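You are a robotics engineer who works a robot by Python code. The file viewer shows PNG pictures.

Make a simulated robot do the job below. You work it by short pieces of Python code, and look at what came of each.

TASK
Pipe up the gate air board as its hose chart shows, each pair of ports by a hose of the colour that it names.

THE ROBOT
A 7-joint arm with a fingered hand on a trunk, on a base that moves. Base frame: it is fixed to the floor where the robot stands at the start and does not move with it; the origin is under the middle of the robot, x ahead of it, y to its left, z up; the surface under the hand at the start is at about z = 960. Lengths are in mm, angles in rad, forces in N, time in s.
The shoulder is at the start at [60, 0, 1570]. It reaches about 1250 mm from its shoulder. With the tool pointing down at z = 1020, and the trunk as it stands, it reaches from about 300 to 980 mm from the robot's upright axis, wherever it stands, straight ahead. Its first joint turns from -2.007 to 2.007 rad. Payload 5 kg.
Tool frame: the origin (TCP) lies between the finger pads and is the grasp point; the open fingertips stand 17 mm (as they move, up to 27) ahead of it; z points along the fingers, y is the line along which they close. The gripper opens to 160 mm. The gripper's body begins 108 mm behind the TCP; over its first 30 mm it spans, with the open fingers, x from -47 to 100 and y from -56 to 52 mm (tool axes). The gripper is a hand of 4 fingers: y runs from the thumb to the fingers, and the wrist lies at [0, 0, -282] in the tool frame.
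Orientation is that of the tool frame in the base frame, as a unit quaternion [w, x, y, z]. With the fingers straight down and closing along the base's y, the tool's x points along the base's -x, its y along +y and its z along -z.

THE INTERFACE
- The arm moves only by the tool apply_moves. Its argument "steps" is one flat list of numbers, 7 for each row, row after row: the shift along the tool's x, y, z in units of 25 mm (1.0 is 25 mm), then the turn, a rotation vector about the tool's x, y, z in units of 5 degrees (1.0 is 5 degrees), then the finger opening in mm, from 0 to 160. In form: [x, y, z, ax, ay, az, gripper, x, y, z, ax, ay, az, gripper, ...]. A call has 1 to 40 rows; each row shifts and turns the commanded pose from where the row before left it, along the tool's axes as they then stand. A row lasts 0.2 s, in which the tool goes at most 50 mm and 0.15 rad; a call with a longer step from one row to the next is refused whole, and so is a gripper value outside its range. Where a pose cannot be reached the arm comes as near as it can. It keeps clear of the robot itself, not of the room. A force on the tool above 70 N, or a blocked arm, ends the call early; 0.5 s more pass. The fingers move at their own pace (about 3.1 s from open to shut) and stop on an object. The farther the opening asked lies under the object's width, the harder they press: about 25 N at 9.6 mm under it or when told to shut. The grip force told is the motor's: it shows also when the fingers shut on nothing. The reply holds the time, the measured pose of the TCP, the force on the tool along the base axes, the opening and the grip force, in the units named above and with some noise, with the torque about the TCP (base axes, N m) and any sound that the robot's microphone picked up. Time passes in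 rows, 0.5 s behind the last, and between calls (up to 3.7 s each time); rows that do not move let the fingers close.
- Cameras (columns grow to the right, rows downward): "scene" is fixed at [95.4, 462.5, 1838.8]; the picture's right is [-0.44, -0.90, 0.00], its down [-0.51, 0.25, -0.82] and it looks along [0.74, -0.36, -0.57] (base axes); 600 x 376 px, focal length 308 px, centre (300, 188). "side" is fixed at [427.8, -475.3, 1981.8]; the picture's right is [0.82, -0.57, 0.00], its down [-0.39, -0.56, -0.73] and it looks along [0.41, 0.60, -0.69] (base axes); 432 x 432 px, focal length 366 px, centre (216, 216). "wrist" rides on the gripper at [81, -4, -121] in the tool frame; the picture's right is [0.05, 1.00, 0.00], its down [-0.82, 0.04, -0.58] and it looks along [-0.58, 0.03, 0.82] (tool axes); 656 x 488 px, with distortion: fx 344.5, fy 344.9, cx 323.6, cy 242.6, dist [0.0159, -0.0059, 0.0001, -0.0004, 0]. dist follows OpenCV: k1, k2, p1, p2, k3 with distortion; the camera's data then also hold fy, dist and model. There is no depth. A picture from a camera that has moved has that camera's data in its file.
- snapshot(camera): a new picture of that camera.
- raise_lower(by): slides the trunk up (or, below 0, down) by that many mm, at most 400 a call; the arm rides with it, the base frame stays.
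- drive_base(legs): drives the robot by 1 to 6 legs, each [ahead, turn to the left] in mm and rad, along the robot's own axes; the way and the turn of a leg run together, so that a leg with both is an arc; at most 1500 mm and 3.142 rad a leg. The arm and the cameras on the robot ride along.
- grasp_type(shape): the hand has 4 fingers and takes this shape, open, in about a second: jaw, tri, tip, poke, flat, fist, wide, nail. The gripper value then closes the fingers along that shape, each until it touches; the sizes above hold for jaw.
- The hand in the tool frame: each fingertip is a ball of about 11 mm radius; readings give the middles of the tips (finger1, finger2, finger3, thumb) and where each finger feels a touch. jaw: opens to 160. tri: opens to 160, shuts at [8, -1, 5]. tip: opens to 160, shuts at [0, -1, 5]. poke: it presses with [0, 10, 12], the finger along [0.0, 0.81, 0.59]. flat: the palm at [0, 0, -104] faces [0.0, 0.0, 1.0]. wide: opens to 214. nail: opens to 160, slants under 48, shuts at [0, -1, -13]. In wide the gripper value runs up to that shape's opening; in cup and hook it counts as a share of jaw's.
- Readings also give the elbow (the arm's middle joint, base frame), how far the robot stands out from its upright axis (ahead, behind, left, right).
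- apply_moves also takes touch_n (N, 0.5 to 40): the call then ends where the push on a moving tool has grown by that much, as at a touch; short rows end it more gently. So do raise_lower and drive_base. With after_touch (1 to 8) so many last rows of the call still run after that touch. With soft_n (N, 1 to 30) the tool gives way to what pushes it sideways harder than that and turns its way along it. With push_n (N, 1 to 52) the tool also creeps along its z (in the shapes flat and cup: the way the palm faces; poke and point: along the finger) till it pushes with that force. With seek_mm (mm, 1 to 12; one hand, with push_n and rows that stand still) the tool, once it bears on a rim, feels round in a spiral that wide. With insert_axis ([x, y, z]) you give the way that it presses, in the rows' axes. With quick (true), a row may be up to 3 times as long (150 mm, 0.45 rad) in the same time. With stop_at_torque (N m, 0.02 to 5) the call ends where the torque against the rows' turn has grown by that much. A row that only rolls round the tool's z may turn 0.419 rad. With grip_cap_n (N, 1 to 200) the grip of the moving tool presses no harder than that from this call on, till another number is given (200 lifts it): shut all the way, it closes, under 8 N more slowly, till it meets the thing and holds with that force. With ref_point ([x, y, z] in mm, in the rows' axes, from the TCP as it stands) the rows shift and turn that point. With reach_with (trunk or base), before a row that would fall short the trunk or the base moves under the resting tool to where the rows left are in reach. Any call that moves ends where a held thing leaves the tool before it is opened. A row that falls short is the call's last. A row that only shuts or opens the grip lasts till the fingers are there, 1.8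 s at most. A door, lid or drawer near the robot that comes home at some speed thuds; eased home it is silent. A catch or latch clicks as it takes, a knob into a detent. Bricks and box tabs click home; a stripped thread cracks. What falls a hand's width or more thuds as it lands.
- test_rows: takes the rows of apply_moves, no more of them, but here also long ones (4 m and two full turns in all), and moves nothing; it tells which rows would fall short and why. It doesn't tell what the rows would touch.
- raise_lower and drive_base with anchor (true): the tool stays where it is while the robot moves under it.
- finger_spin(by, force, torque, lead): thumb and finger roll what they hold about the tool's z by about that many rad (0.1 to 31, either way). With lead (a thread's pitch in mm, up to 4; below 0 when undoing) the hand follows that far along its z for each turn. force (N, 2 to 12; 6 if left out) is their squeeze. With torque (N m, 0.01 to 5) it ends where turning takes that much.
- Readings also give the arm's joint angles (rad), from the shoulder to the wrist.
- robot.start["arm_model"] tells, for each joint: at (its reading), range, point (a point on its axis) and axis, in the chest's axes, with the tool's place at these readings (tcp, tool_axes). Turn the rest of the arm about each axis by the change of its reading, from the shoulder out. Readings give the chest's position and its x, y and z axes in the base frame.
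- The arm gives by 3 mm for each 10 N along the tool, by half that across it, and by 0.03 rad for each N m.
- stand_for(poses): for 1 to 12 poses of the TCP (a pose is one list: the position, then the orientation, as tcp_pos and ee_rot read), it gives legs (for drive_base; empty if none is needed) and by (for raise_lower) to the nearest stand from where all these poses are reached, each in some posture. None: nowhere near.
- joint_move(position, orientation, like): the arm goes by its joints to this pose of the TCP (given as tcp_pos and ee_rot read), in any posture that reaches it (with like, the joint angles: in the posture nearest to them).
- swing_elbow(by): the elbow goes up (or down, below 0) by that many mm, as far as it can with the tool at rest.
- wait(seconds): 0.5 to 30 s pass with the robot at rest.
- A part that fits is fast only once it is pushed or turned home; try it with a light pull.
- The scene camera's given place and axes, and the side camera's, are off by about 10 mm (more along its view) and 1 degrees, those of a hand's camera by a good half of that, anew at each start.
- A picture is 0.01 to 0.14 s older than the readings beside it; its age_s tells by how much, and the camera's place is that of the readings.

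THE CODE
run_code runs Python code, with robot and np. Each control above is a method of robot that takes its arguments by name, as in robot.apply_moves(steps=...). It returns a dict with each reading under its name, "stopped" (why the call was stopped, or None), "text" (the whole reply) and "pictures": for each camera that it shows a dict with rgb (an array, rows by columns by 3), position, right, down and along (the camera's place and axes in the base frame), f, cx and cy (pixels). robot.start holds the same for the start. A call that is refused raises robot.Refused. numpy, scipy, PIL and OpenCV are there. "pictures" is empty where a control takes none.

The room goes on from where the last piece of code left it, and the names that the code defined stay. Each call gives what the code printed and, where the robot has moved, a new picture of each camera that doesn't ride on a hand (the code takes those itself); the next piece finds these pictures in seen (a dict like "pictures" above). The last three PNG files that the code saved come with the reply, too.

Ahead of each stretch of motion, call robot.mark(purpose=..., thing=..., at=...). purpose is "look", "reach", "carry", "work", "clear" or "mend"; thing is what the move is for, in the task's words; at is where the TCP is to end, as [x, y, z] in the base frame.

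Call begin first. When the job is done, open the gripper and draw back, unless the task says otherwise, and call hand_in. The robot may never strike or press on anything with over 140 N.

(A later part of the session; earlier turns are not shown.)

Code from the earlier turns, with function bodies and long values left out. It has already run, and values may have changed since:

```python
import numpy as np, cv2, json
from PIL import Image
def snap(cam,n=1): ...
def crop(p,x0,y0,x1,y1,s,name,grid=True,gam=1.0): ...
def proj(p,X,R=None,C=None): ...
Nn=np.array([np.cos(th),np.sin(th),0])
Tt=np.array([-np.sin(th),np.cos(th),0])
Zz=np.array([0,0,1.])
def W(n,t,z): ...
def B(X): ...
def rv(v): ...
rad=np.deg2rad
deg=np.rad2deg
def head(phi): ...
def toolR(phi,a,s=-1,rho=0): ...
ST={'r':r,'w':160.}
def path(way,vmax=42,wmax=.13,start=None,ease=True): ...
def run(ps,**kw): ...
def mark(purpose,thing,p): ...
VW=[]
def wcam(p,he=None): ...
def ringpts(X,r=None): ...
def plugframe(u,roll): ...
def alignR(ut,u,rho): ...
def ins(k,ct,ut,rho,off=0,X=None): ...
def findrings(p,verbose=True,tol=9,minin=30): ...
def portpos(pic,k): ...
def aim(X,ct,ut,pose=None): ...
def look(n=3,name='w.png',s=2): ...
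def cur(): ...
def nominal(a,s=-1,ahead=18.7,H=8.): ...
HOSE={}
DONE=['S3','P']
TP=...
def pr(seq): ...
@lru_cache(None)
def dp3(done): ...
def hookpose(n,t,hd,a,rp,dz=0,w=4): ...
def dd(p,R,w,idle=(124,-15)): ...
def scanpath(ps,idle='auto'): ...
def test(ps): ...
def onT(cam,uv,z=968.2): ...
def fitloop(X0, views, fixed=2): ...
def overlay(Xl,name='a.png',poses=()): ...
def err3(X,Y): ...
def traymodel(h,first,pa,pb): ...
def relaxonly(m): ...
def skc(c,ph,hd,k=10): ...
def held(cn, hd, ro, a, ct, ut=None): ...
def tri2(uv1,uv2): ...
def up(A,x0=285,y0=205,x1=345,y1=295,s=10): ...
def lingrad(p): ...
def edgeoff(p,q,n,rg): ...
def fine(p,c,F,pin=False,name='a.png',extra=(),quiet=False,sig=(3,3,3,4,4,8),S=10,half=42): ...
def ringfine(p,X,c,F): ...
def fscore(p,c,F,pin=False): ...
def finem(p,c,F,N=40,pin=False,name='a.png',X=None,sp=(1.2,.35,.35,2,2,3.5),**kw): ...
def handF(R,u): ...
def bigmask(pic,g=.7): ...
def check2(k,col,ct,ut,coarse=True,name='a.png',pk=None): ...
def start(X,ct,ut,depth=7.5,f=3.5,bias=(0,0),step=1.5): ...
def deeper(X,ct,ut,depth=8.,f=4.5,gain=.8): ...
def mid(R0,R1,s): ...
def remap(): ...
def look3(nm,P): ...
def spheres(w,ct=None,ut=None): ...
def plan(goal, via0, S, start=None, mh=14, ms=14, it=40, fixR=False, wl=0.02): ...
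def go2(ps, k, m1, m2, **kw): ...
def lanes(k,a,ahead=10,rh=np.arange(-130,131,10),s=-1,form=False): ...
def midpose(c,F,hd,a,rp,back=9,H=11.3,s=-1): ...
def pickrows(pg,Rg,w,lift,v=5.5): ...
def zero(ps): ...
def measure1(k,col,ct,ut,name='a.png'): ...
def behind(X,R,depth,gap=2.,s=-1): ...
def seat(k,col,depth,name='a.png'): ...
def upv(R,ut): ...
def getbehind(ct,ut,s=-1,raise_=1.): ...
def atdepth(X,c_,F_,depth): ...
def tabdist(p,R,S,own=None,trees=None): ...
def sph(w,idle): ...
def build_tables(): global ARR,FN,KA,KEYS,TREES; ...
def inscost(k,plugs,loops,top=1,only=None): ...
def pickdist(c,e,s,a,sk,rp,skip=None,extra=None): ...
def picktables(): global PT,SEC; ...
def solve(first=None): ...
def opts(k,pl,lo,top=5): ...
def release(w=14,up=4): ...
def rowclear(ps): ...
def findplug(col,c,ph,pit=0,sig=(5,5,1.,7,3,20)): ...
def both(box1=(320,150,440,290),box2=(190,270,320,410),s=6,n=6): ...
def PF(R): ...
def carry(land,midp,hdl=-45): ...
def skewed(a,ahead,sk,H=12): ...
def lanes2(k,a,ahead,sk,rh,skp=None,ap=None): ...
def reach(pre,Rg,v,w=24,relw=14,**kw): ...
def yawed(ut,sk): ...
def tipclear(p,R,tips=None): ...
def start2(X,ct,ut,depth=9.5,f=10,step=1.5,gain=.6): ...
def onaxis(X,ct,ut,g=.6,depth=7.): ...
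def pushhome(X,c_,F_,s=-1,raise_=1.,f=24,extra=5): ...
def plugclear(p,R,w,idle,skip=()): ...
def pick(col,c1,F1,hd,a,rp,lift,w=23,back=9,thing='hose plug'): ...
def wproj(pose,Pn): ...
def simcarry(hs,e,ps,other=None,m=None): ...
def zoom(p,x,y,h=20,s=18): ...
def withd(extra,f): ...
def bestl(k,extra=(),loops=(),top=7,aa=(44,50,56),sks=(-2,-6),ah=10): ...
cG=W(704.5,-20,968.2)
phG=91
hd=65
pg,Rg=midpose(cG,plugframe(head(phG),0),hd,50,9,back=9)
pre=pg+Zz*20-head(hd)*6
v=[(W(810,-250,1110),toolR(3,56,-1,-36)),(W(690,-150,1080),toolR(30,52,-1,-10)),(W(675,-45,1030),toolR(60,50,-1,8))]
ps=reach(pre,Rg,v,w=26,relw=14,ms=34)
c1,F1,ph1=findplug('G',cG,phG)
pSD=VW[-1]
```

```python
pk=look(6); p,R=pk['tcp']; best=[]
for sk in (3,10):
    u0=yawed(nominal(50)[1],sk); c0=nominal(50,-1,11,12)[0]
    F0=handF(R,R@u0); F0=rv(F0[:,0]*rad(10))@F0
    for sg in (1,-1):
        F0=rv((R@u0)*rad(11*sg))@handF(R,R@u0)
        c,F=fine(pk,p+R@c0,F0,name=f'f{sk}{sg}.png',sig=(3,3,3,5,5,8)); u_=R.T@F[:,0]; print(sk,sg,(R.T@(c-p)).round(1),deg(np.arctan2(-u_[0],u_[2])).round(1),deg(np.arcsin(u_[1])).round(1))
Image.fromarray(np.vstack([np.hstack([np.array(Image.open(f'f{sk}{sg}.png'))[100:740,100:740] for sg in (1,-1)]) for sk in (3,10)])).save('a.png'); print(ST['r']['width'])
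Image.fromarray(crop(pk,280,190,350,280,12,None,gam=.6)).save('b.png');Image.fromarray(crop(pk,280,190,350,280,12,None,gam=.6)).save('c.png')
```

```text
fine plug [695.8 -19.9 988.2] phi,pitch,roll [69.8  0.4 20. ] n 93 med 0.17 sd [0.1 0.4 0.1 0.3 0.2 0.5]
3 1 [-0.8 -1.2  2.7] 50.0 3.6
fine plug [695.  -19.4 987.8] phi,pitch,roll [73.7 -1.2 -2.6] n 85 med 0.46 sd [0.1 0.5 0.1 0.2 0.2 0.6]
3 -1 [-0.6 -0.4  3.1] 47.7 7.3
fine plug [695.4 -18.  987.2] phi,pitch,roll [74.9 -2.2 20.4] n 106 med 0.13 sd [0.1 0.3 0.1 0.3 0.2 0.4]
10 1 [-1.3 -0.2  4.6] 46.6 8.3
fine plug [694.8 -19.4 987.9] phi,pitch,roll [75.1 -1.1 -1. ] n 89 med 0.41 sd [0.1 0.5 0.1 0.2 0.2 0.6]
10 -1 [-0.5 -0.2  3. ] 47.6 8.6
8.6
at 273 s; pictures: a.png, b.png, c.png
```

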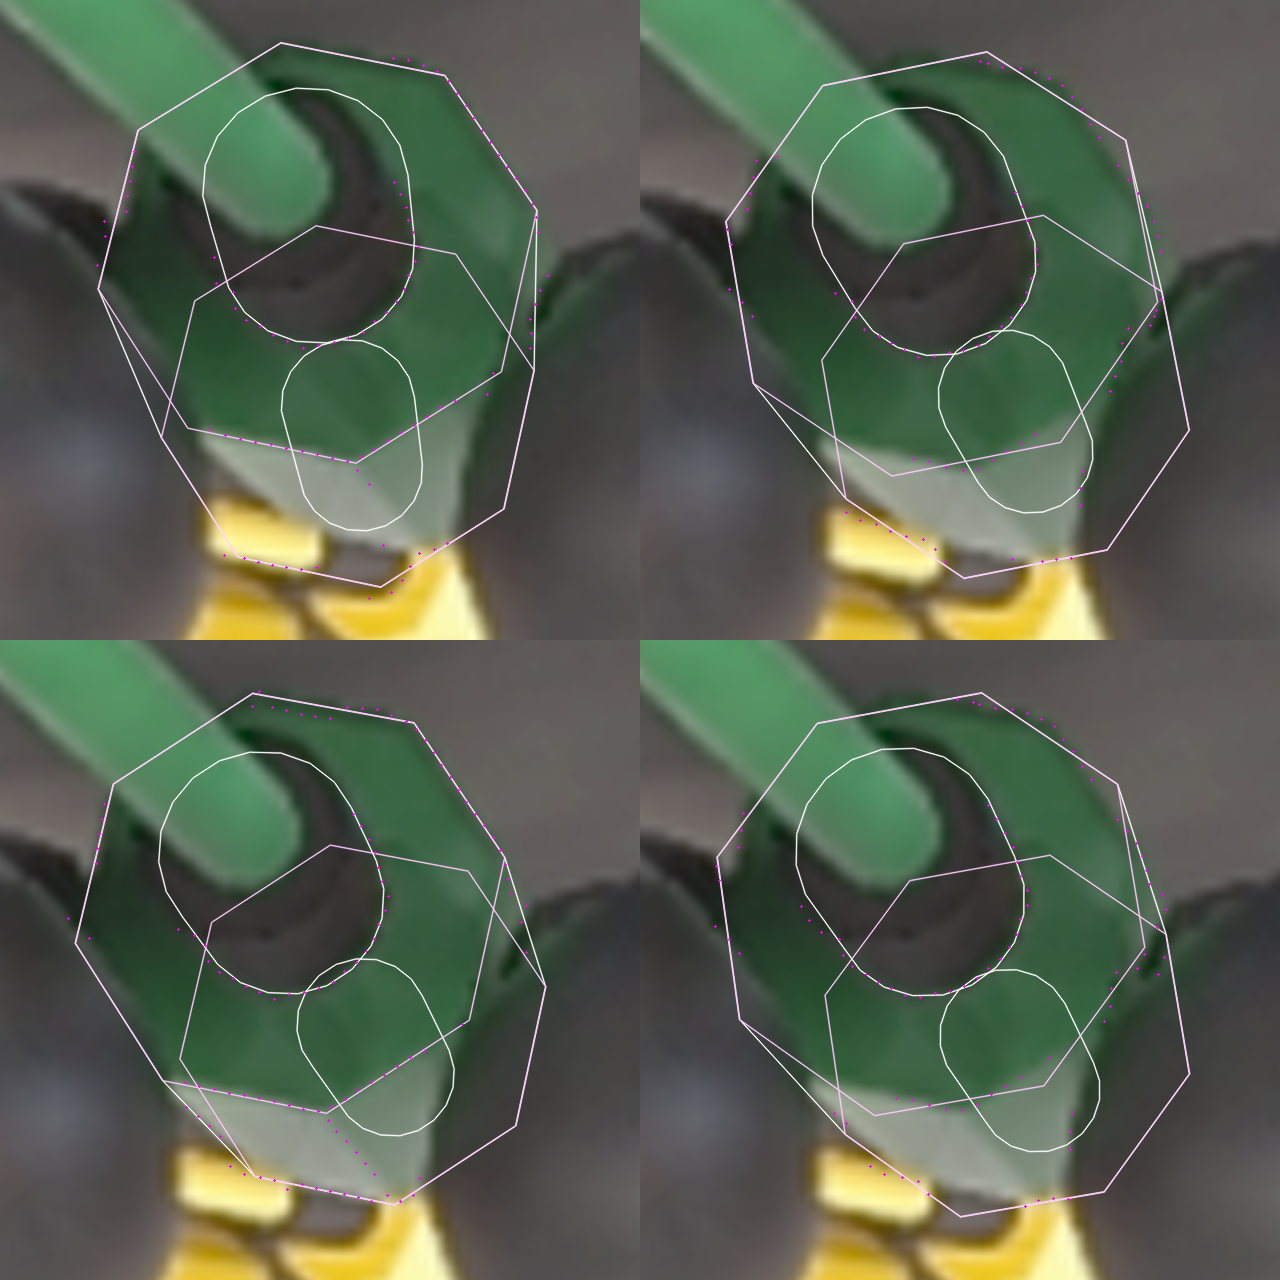

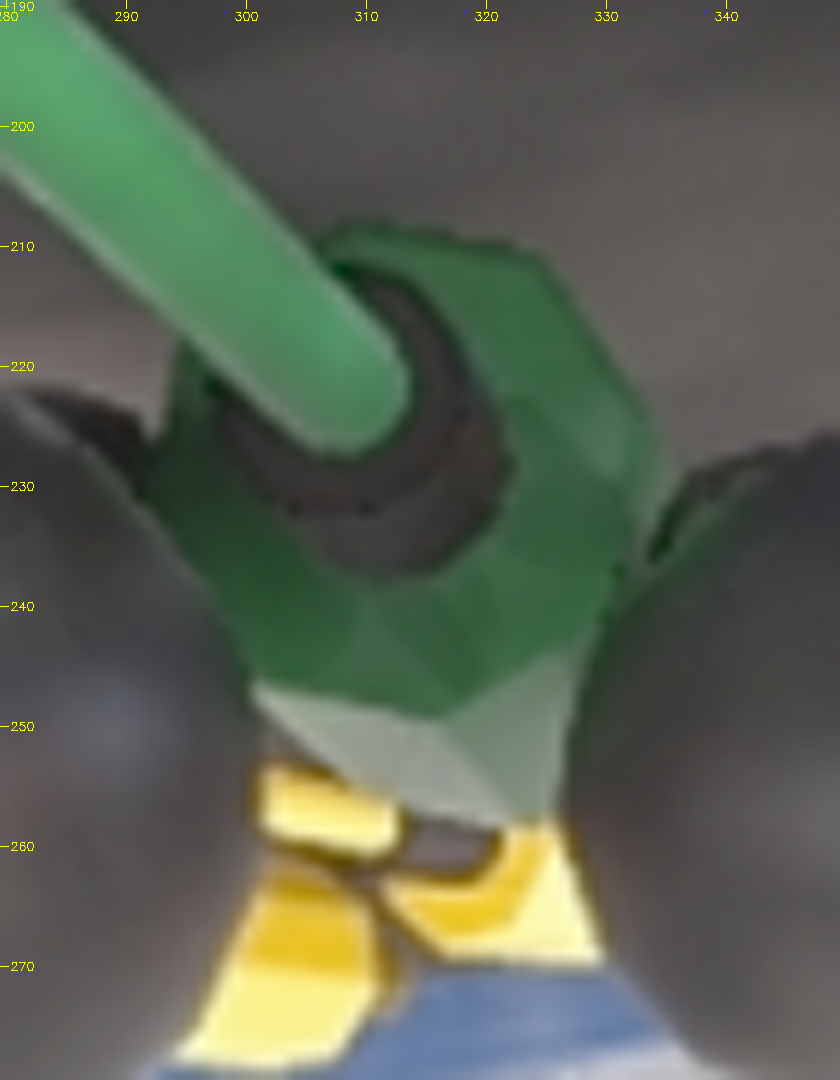

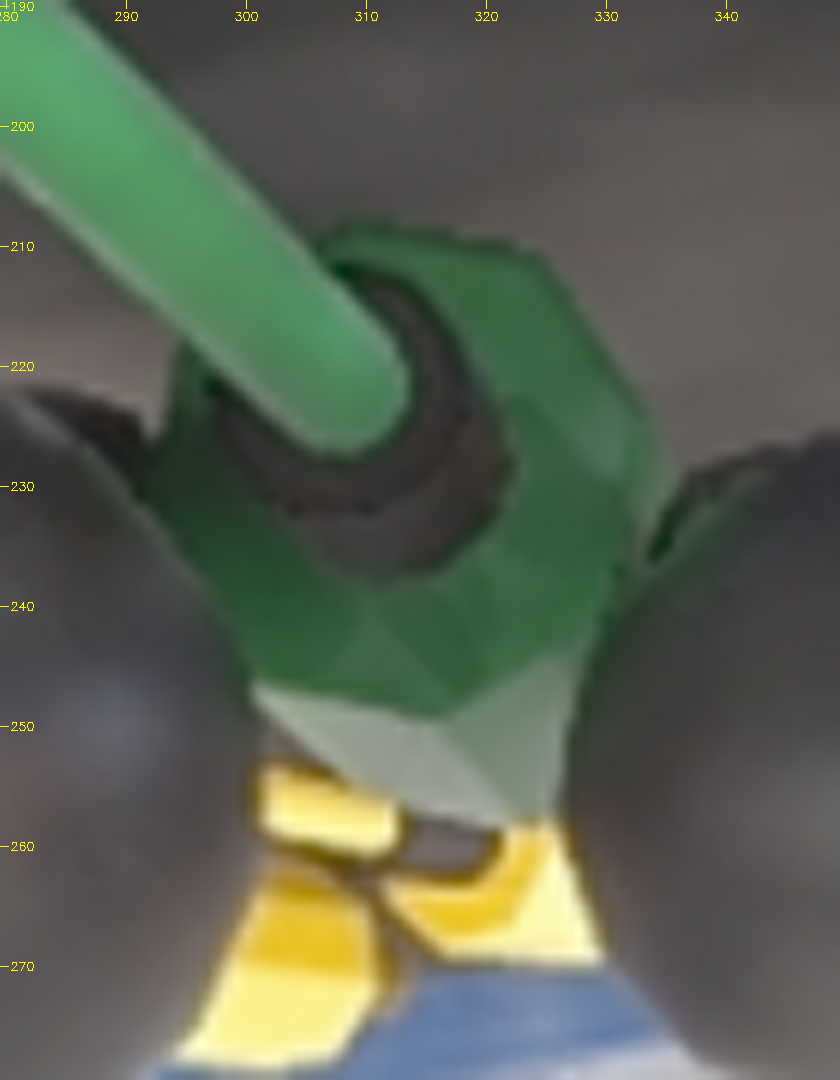

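```python
ct=np.array([-1.3,-.8,4.2]); ut=yawed(nominal(47.5)[1],4)
HOSE['own']=HOSE['own'][:20]; remap()
goal=ins('B',ct,ut,45,42)
v=[held((672,-35,1070),55,12,50,ct),held((715,-90,1190),22,30,48,ct),held((810,-115,1228),0,43,48,ct)]
way=plan(goal,v,spheres(10,ct,ut),ms=40)
ps=zero(path([(a_,b_,0) for a_,b_ in way],vmax=34,wmax=.12)); ok=test(ps); rowclear(ps)
print([B(x[0]+x[1]@ct).round().astype(int).tolist() for x in ps])
```

```text
plan cost 17.9 -> 14.6 [[683.0, -45.0, 1028.0], [714.0, -83.0, 1101.0], [788.0, -117.0, 1186.0]]
17 rows [(16, 'f1', 'tray', 0), (17, 'th', 'SP', 0), (23, 'f3', 'MAIN', 16), (25, 'f3', 'CAPb', 16), (36, 'f1', 'rimF', 0), (53, 'body', 'LR', 16)] 
  every row is in reach
fingertips at the last pose, as now bent (base frame): [[836.0, 170.0, 1303.0], [865.0, 92.0, 1248.0], [887.0, 149.0, 1326.0], [866.0, 69.0, 1225.0]]
[14, 21, 29, 39, 48, 54, 57, 64, 82, 80, 68, 62, 60, 60, 53, 51, 53]
[[695, -20, 990], [694, -23, 995], [692, -27, 1002], [691, -31, 1008], [689, -35, 1014], [688, -39, 1021], [690, -46, 1032], [699, -58, 1056], [711, -72, 1083], [727, -84, 1108], [745, -94, 1131], [765, -103, 1153], [785, -111, 1175], [810, -116, 1193], [838, -117, 1210], [861, -118, 1223], [873, -118, 1229]]
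at 273 s; pictures: scene, side
```

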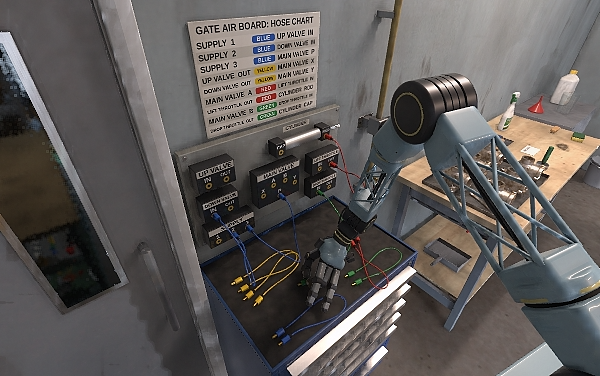

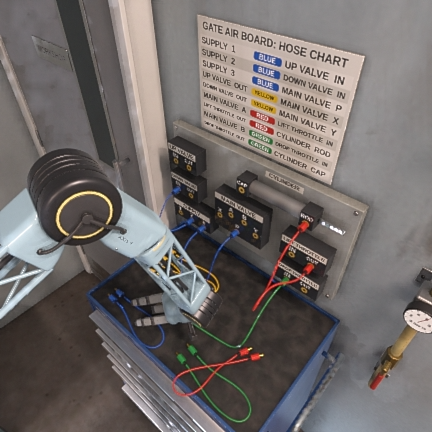

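```python
def multifit(pk,ct,ut,sks=(-4,2,8),ros=(-11,0,11)):
    p,R=pk['tcp']; out=[]
    import io,contextlib
    for sk in sks:
        for ro in ros:
            u0=R@yawed(ut,sk); buf=io.StringIO()
            with contextlib.redirect_stdout(buf): c,F=fine(pk,p+R@ct,rv(u0*rad(ro))@handF(R,u0),name=None,sig=(3,3,3,5,5,8))
            w=buf.getvalue().split(); n=int(w[w.index('n')+1]); med=float(w[w.index('med')+1]); u_=R.T@F[:,0]
            out.append((n/(med+.15),n,med,sk,ro,(R.T@(c-p)).round(1),deg(np.arctan2(-u_[0],u_[2])).round(1),deg(np.arcsin(u_[1])).round(1),c,F))
    out.sort(key=lambda x:-x[0])
    for o in out[:4]: print(o[1:8])
    return out[0][8:]
def check3(k,pk,c,F,name='a.png'):
    findrings(pk,False); p,R=pk['tcp']; X=portpos(pk,k); X=ringfine(pk,X,c,F)
    c,F=fine(pk,c,F,name=name,sig=(3,3,3,4,4,4),extra=[proj(pk,ringpts(X,r_),*wcam(pk)) for r_ in(3.7,9.5)])
    ct,ut=R.T@(c-p),R.T@F[:,0]; g=(pk['tips'][1]+pk['tips'][3])/2; up=np.array([0,0,-1.])+ut*ut[2]; up/=np.linalg.norm(up)
    print('in hand: a',deg(np.arctan2(-ut[0],ut[2])).round(1),'skew',deg(np.arcsin(ut[1])).round(1),'ahead',((ct-g)@ut).round(1),'below',(-(ct-g)@up).round(1)); aim(X,ct,ut); ST['Ft']=R.T@F; return X,ct,ut
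mark('carry','green hose plug to MAIN VALVE B',goal[0]); r=run(ps,grip_cap_n=17)
pk=look(6); c,F=multifit(pk,ct,ut); X,ct,ut=check3('B',pk,c,F)
```

```text
t 277.1 stop None ntz [ 868.1 -120.6 1233.1] F [-0.3  0.2  0.2] M [0.02, -0.02, 0.0] w 6.1 gf 17.3 q [0.145, 0.714, -0.003, 1.782, -1.536, -0.838, 0.284]
    fingertips: [[29.9, 94.9, 4.9], [0.1, 14.1, -11.0], [-30.1, 94.9, 5.3], [0.1, -18.5, -14.3]] | touch: [-, [3.1, 7.3, -1.4], -, [4.0, -9.8, -1.7]] | joints allow a turn about the tool's z of: [2.618, -3.316]
(109, 0.24, 2, 0, array([-1.5, -0.2,  5.8]), np.float64(46.9), np.float64(6.6))
(100, 0.21, -4, 0, array([-1.5, -0.3,  5.8]), np.float64(46.9), np.float64(6.4))
(110, 0.25, 8, 11, array([-1.4, -0.1,  5.7]), np.float64(47.0), np.float64(7.2))
(108, 0.25, 8, 0, array([-1.4, -0.1,  5.6]), np.float64(47.0), np.float64(7.1))
port B [ 927.1 -118.8 1229.3] shift [ 0.  -0.5 -0. ] ['X', 'A']
ring shift [0.04 0.33] n 22 med 0.06
fine plug [ 873.9 -119.3 1228.7] phi,pitch,roll [ 2.7  2.  11.6] n 109 med 0.25 sd [0.3 0.1 0.1 0.2 0.3 0.5]
in hand: a 47.0 skew 7.1 ahead 13.8 below 12.2
pin tip - port (n,t,z) [-26.9   0.7  -0. ] yaw,pitch 2.7 2.0
at 277 s; pictures: scene, side, w.png, a.png
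```

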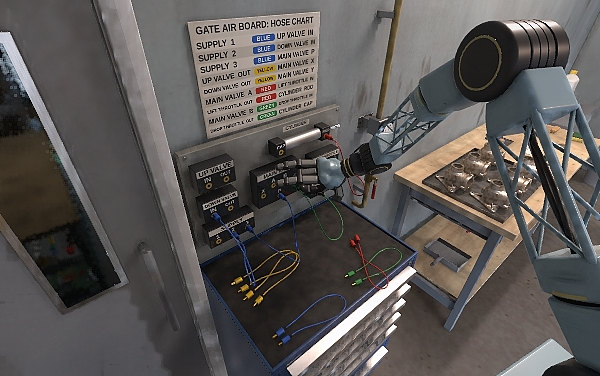

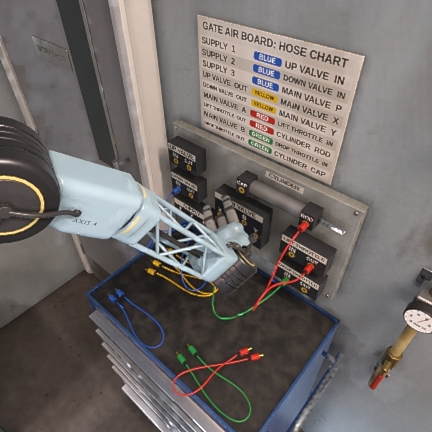

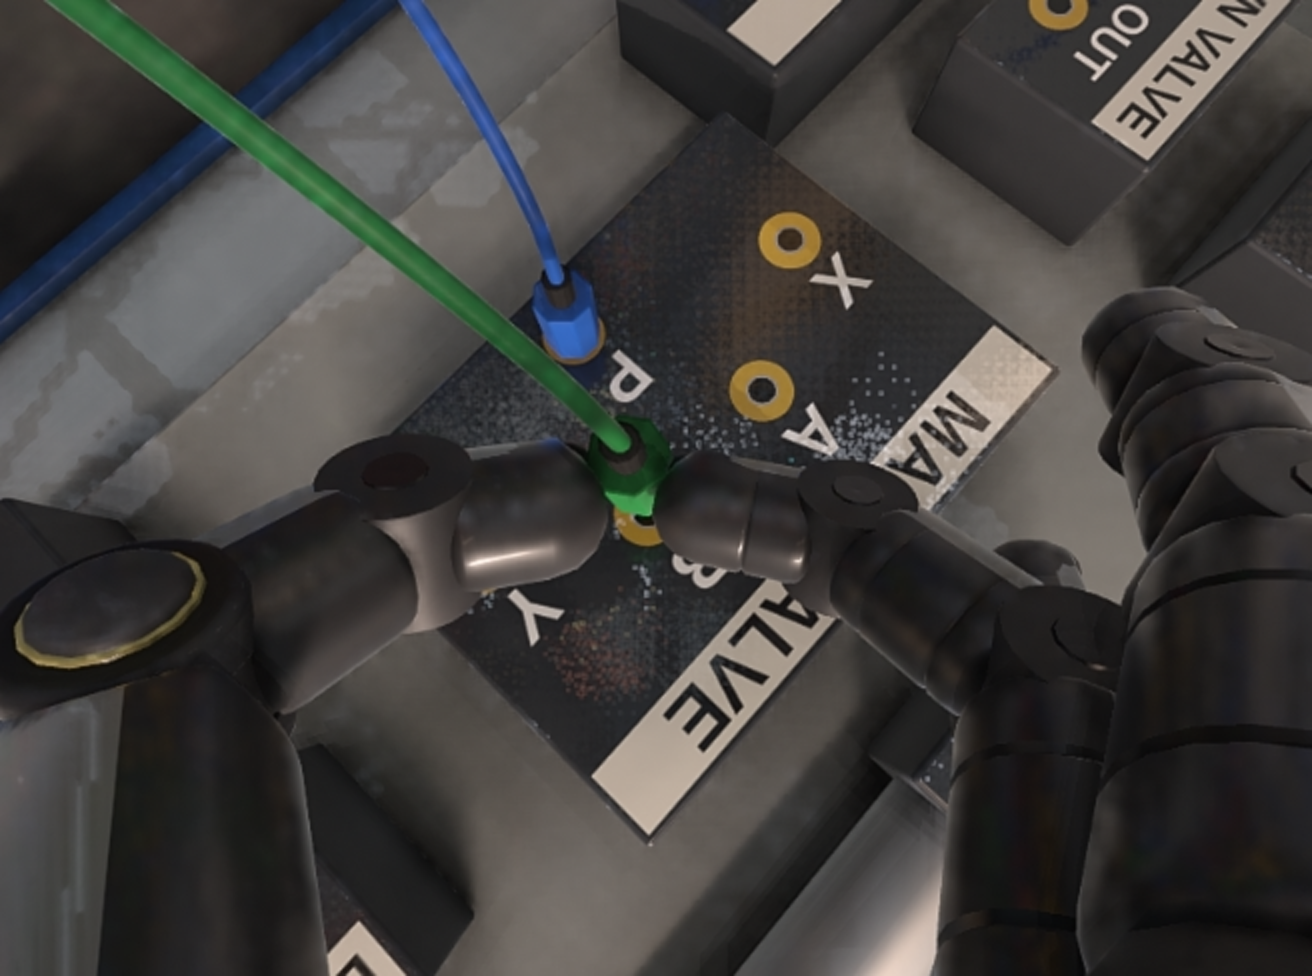

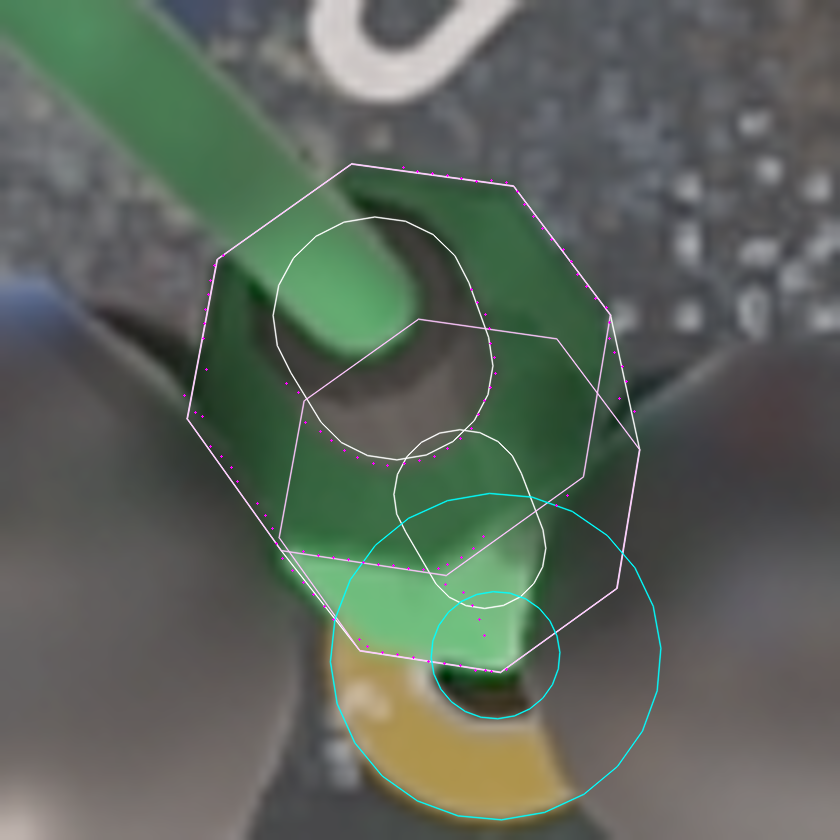

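```python
for sk in (5,4,2.5):
  for ro in (43,45,47):
    R1=alignR(yawed(ut,sk),Nn,ro); p1=X+Nn*7.5-R1@(ct+ut*26.4); print(sk,ro,dd(p1,R1,10,None)[0],tipclear(p1,R1))
p,R=cur(); p1=X+Nn*7.5-R@(ct+ut*26.4); print('now',dd(p1,R,10,None)[0],tipclear(p1,R),dd(p1-Nn*2,R,18)[0])
```

```text
5 43 [(0, 'f3', 'CAPb'), (10, 'f3', 'MAIN')] [(22.9, 'MAIN', array([ 893.,  -39., 1286.])), (8.9, 'MAIN', array([ 937.,  -71., 1311.]))]
5 45 [(-1, 'f3', 'CAPb'), (11, 'f3', 'MAIN')] [(22.9, 'MAIN', array([ 893.,  -41., 1289.])), (10.5, 'MAIN', array([ 937.,  -74., 1313.]))]
5 47 [(-2, 'f3', 'CAPb'), (13, 'f3', 'MAIN')] [(22.9, 'MAIN', array([ 893.,  -43., 1292.])), (9.0, 'CAPb', array([ 937.,  -77., 1314.]))]
4 43 [(2, 'f3', 'CAPb'), (9, 'f3', 'MAIN')] [(24.6, 'MAIN', array([ 891.,  -38., 1285.])), (8.2, 'MAIN', array([ 936.,  -70., 1310.]))]
4 45 [(1, 'f3', 'CAPb'), (11, 'f3', 'MAIN')] [(24.6, 'MAIN', array([ 891.,  -40., 1287.])), (9.8, 'MAIN', array([ 936.,  -73., 1312.]))]
4 47 [(-1, 'f3', 'CAPb'), (12, 'f3', 'MAIN')] [(24.6, 'MAIN', array([ 891.,  -42., 1290.])), (10.2, 'CAPb', array([ 936.,  -76., 1313.]))]
2.5 43 [(5, 'f3', 'CAPb'), (8, 'f3', 'MAIN')] [(27.1, 'MAIN', array([ 889.,  -38., 1282.])), (7.0, 'MAIN', array([ 933.,  -68., 1309.]))]
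2.5 45 [(3, 'f3', 'CAPb'), (9, 'f3', 'MAIN')] [(27.1, 'MAIN', array([ 889.,  -40., 1285.])), (8.7, 'MAIN', array([ 933.,  -71., 1311.]))]
2.5 47 [(2, 'f3', 'CAPb'), (11, 'f3', 'MAIN')] [(27.1, 'MAIN', array([ 889.,  -42., 1287.])), (10.3, 'MAIN', array([ 933.,  -74., 1312.]))]
now [(0, 'f3', 'CAPb'), (11, 'f3', 'MAIN')] [(25.1, 'MAIN', array([ 891.,  -41., 1288.])), (9.8, 'MAIN', array([ 936.,  -73., 1312.]))] [(4, 'f3', 'CAPb'), (18, 'nails', 'MAIN')]
at 277 s; pictures: none, as the robot has not moved
```

```python
def toface2(X,ct,ut,R1,gap=3.5,vmax=7):
    q=X-Nn*gap-R1@(ct+ut*26.4); ps_=path([(q,R1,0)],vmax=vmax,wmax=.04); return run(ps_+[ps_[-1]],touch_n=5)
def recheck(k,ct,ut,keep=True):
    pk=look(6,None); p,R=pk['tcp']; c,F=p+R@ct,R@ST['Ft']; X,ct2,ut2=check3(k,pk,c,F)
    print('plug moved in hand by',np.linalg.norm((ct2+ut2*26.4)-(ct+ut*26.4)).round(1),'| old plug pose:',end=' '); aim(X,ct,ut); return X,ct2,ut2
R1=alignR(yawed(ut,3.2),Nn,41.5); p1=X+Nn*7.5-R1@(ct+ut*26.4); print(dd(p1,R1,10,None)[0],tipclear(p1,R1),dd(p1-Nn*2,R1,18)[0])
r=toface2(X,ct,ut,R1); X,ct2,ut2=recheck('B',ct,ut)
```

```text
[(4, 'f3', 'CAPb'), (7, 'f3', 'MAIN')] [(25.9, 'MAIN', array([ 890.,  -37., 1281.])), (6.2, 'MAIN', array([ 934.,  -67., 1308.]))] [(10, 'f3', 'CAPb'), (18, 'nails', 'MAIN')]
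t 279.0 stop None ntz [ 890.8 -119.9 1230.3] F [-0.3  0.6 -0.8] M [-0.04, 0.01, 0.02] w 6.1 gf 17.0 q [0.11, 0.723, -0.014, 1.74, -1.539, -0.771, 0.271]
    fingertips: [[29.9, 94.9, 4.9], [0.1, 14.1, -11.0], [-30.1, 94.9, 5.3], [0.1, -18.5, -14.3]] | touch: [-, [3.6, 7.1, -0.6], -, [4.5, -8.6, -2.3]] | joints allow a turn about the tool's z of: [2.618, -3.142]
port B [ 926.8 -117.7 1229.6] shift [-0.2  0.5  0.3] ['X', 'A']
ring shift [-0.11  0.29] n 17 med 0.05
fine plug [ 895.5 -118.9 1227.7] phi,pitch,roll [2.8 2.7 7.3] n 108 med 0.3 sd [0.3 0.1 0.1 0.2 0.3 0.6]
in hand: a 47.0 skew 7.3 ahead 13.8 below 12.3
pin tip - port (n,t,z) [-5.   0.2 -0.9] yaw,pitch 2.8 2.7
plug moved in hand by 0.1 | old plug pose: pin tip - port (n,t,z) [-5.   0.2 -1. ] yaw,pitch 2.7 2.6
at 279 s; pictures: scene, side, a.png
```

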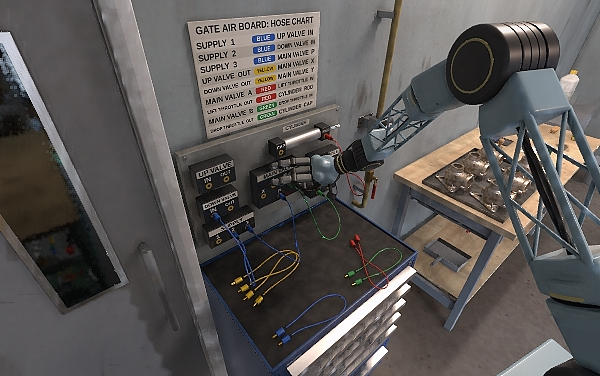

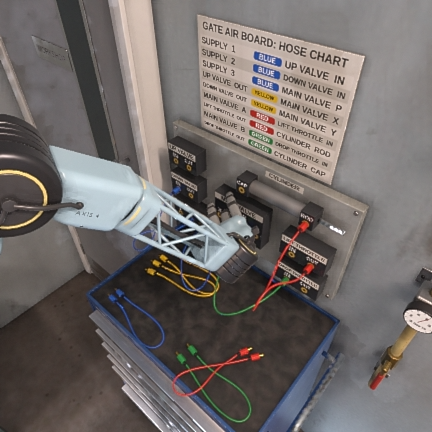

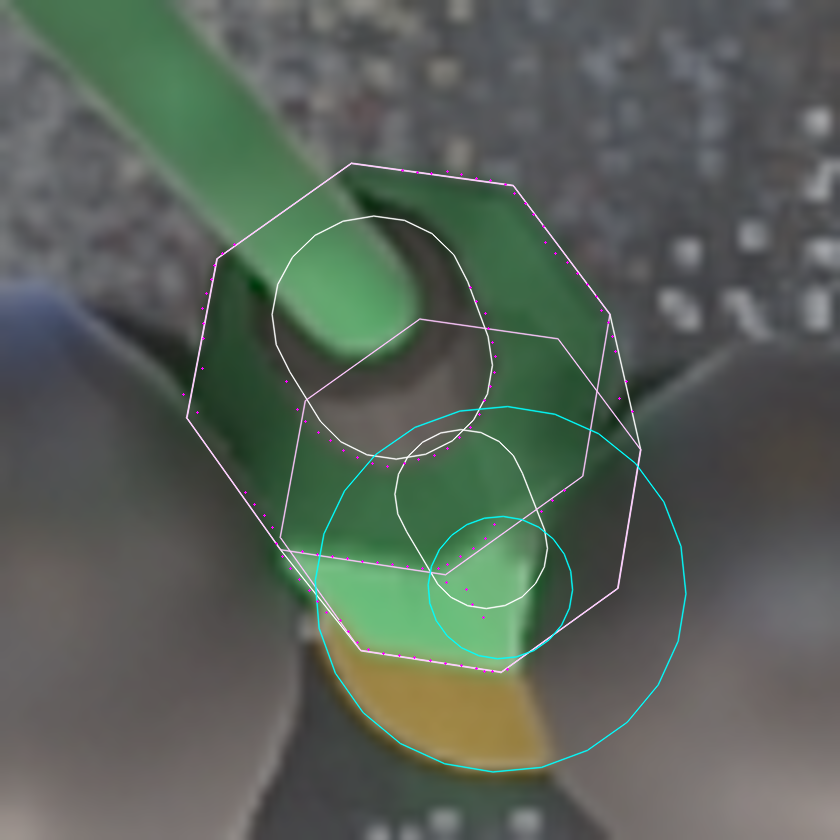

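```python
ct,ut=ct2,ut2
mark('work','green plug into MAIN VALVE B',cur()[0]+Nn*12)
start2(X,ct,ut,depth=9.3); X,ct2,ut2=recheck('B',ct,ut)
```

```text
t 281.4 stop None ntz [ 903.9 -120.4 1232.1] F [-3.7  0.8  0.5] M [-0.02, 0.0, 0.06] w 6.1 gf 17.3 q [0.101, 0.738, -0.017, 1.702, -1.557, -0.768, 0.304]
    fingertips: [[29.9, 94.9, 4.9], [0.8, 13.3, -11.7], [-30.1, 94.9, 5.3], [0.1, -18.5, -14.3]] | touch: [-, [4.3, 5.8, -2.1], -, [3.4, -10.1, -1.9]] | joints allow a turn about the tool's z of: [2.618, -3.316]
depth about 8.3
port B [ 927.1 -118.4 1229.7] shift [-0.  -0.2  0.4] ['X', 'A']
ring hidden 8
fine plug [ 908.8 -119.3 1229.9] phi,pitch,roll [2.3 0.5 5.6] n 100 med 0.29 sd [0.4 0.1 0.1 0.1 0.2 0.5]
in hand: a 45.7 skew 5.4 ahead 14.1 below 12.1
pin tip - port (n,t,z) [8.1 0.1 0.4] yaw,pitch 2.3 0.5
plug moved in hand by 1.5 | old plug pose: pin tip - port (n,t,z) [8.6 0.5 1.8] yaw,pitch 2.7 2.7
at 281 s; pictures: scene, side, a.png
```

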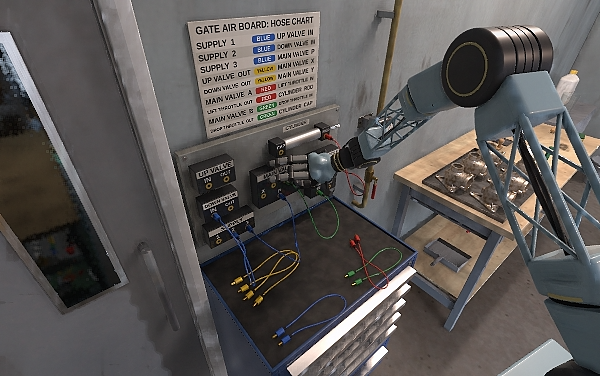

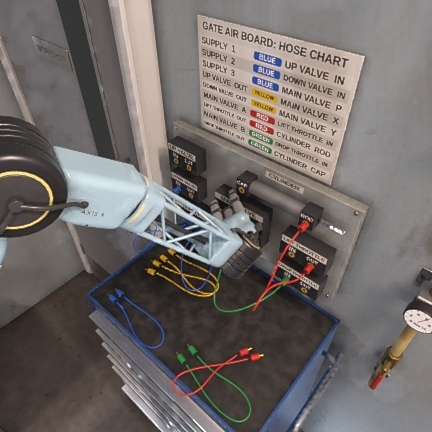

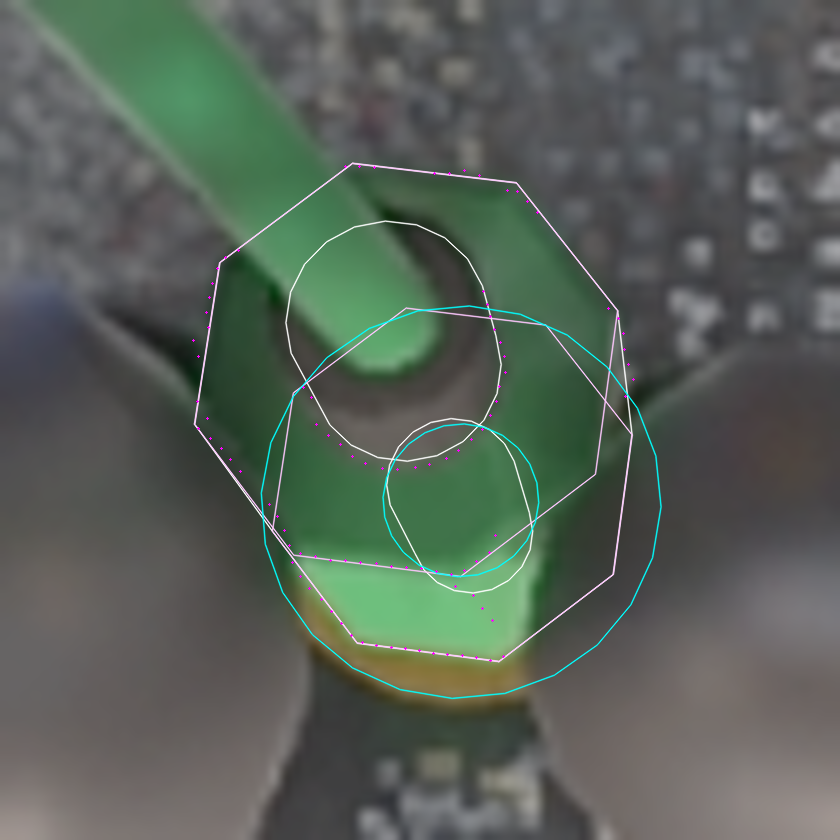

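```python
ct,ut=ct2,ut2
ps=getbehind(ct,ut); print(scanpath(ps))
r=run(ps,grip_cap_n=17)
X,c_,F_=seat('B','G',6.8)
```

```text
shift [-16.6   4.8  -4.9]
[(8, 'f3', 'CAPb', 0), (16, 'nails', 'MAIN', 0), (45, 'nails', 'SP', 3), (49, 'body', 'LR', 0)]
t 284.9 stop None ntz [ 889.7 -115.5 1227.6] F [-0.4 -0.5  0.2] M [0.01, -0.01, 0.03] w 4.4 gf 0.0 q [0.106, 0.723, -0.012, 1.751, -1.525, -0.766, 0.257]
    fingertips: [[30.6, 124.4, -14.5], [0.3, 12.7, -11.2], [-29.7, 126.1, -15.6], [-0.2, -16.5, -14.1]] | joints allow a turn about the tool's z of: [2.618, -3.142]
port B [ 927.2 -118.9 1230. ] shift [ 0.1 -0.7  0.6] ['X', 'A']
fine plug [ 914.8 -118.6 1229. ] phi,pitch,roll [-0.1  1.3  5.5] n 47 med 0.13 sd [0.7 0.2 0.1 0.2 0.3 0.7]
tip-port [14.   0.3 -0.4] back face in tool [-11.2   0.3   7.6] pinch y -0.5
at 285 s; pictures: scene, side, w.png, a.png
```

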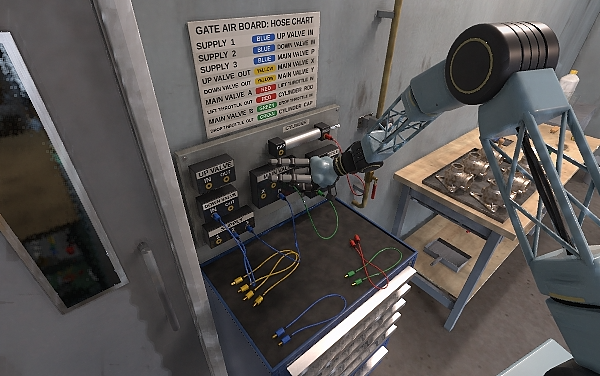

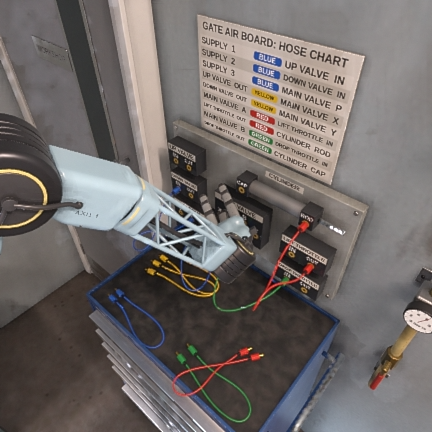

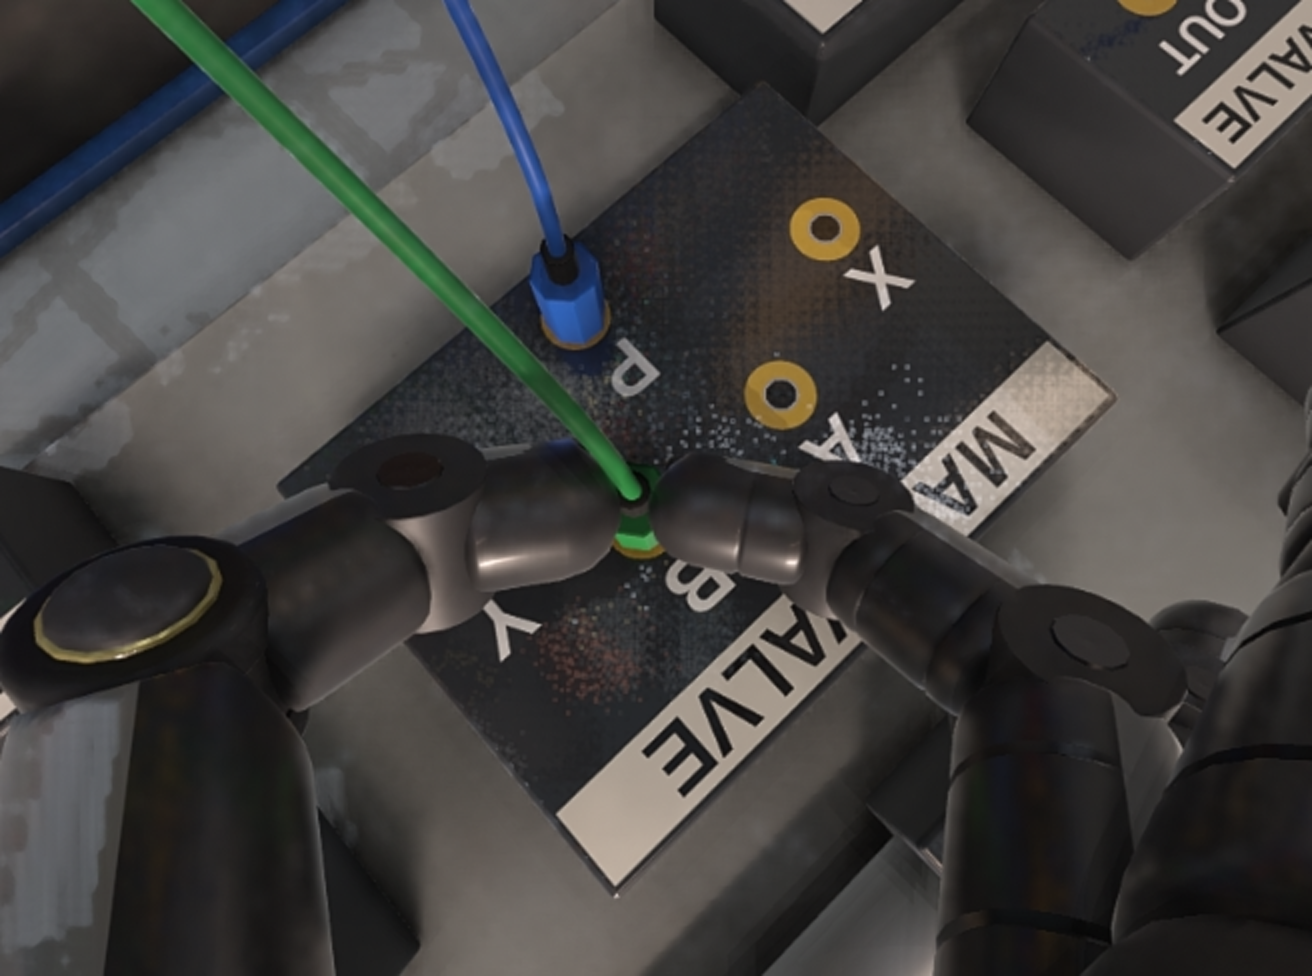

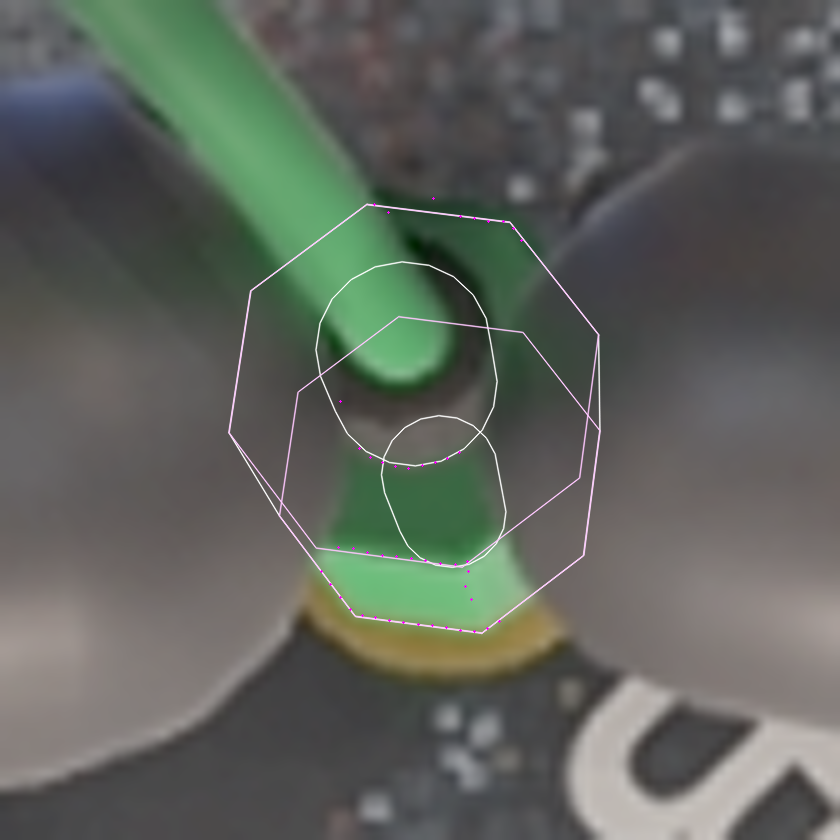

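```python
c_=atdepth(X,c_,F_,6.8); ok=pushhome(X,c_,F_); print(ok)
X,c_,F_=seat('B','G',14.4)
```

```text
gap 0.6 side [-0.   0.9  0.1] axis [-0.   1.2  0.3] push 13.0
t 287.5 stop None ntz [ 899.9 -116.3 1228.4] F [-10.4  -1.5  -0.3] M [0.0, -0.07, -0.04] w 5.9 gf 0.0 q [0.099, 0.737, -0.012, 1.723, -1.536, -0.763, 0.279]
    fingertips: [[30.3, 125.2, -14.9], [-0.3, 13.2, -12.5], [-30.0, 124.2, -14.7], [-0.4, -14.8, -14.4]] | touch: [-, [-6.5, 8.9, -1.8], -, [-6.7, -6.3, -3.9]] | joints allow a turn about the tool's z of: [2.618, -3.316] | heard: snap
True
port B [ 926.9 -117.  1229.9] shift [-0.2  1.2  0.5] ['X', 'A']
fine plug [ 919.9 -116.9 1230.3] phi,pitch,roll [-2.9  1.7 -1.7] n 41 med 0.25 sd [0.8 0.3 0.1 0.3 0.4 1.1]
tip-port [19.4 -1.3  1.3] back face in tool [-7.8  0.5  3.7] pinch y 0.6
at 288 s; pictures: scene, side, w.png, a.png
```

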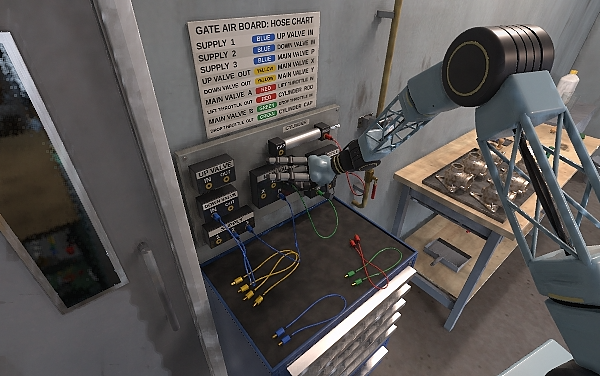

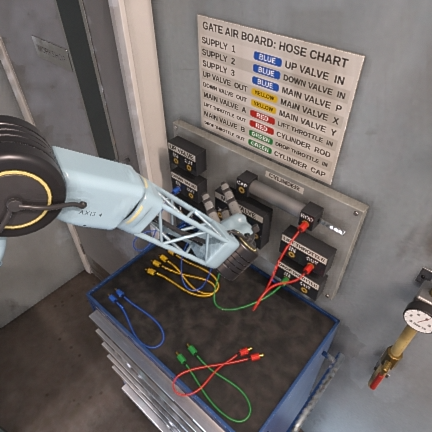

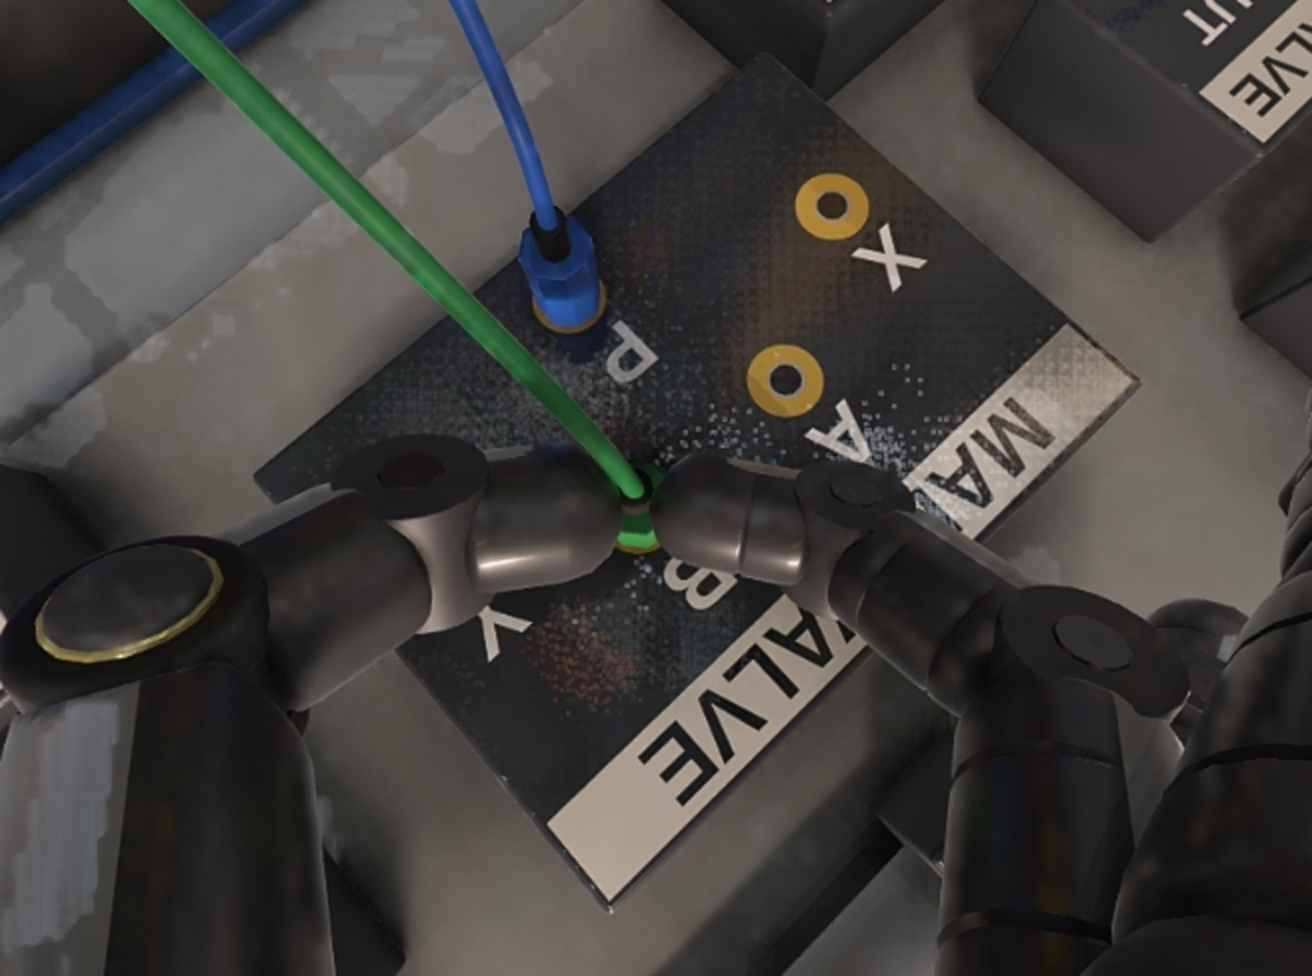

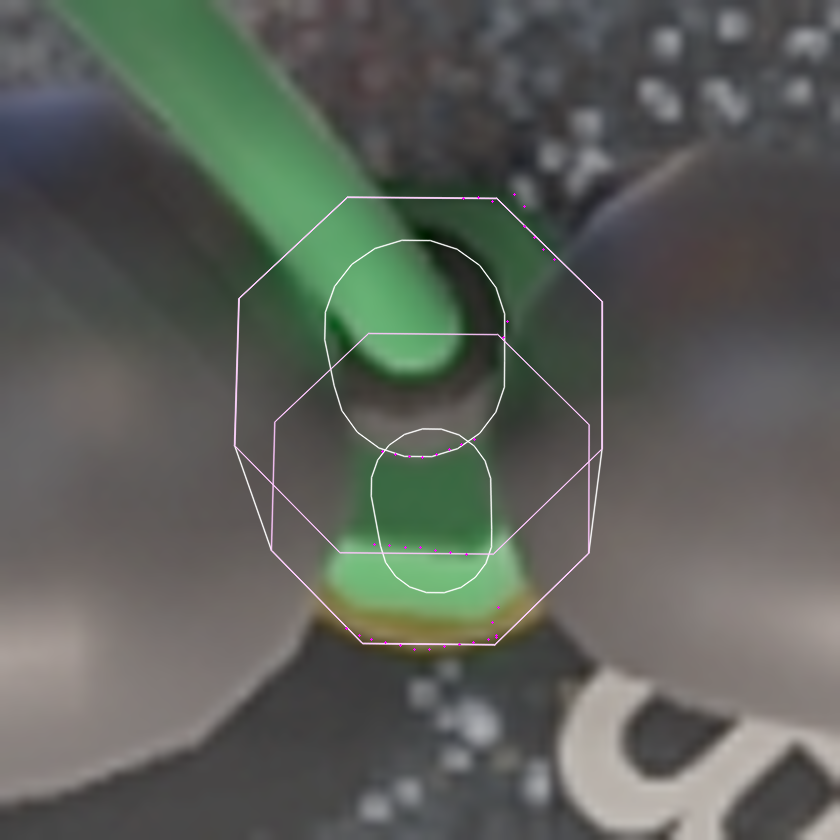

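```python
DONE.append('B'); TP.pop('G1b'); HOSE.pop('own',None)
pc=snap('scene',6); pd_=snap('side',6)
Image.fromarray(crop(pc,270,150,370,260,8,None,gam=.8)).save('a.png'); Image.fromarray(crop(pd_,190,230,320,330,8,None,gam=.8)).save('c.png')
Image.fromarray(crop(pSD,140,290,440,488,4,None,gam=.9)).save('b.png')
```

```text
at 288 s; pictures: a.png, c.png, b.png
```

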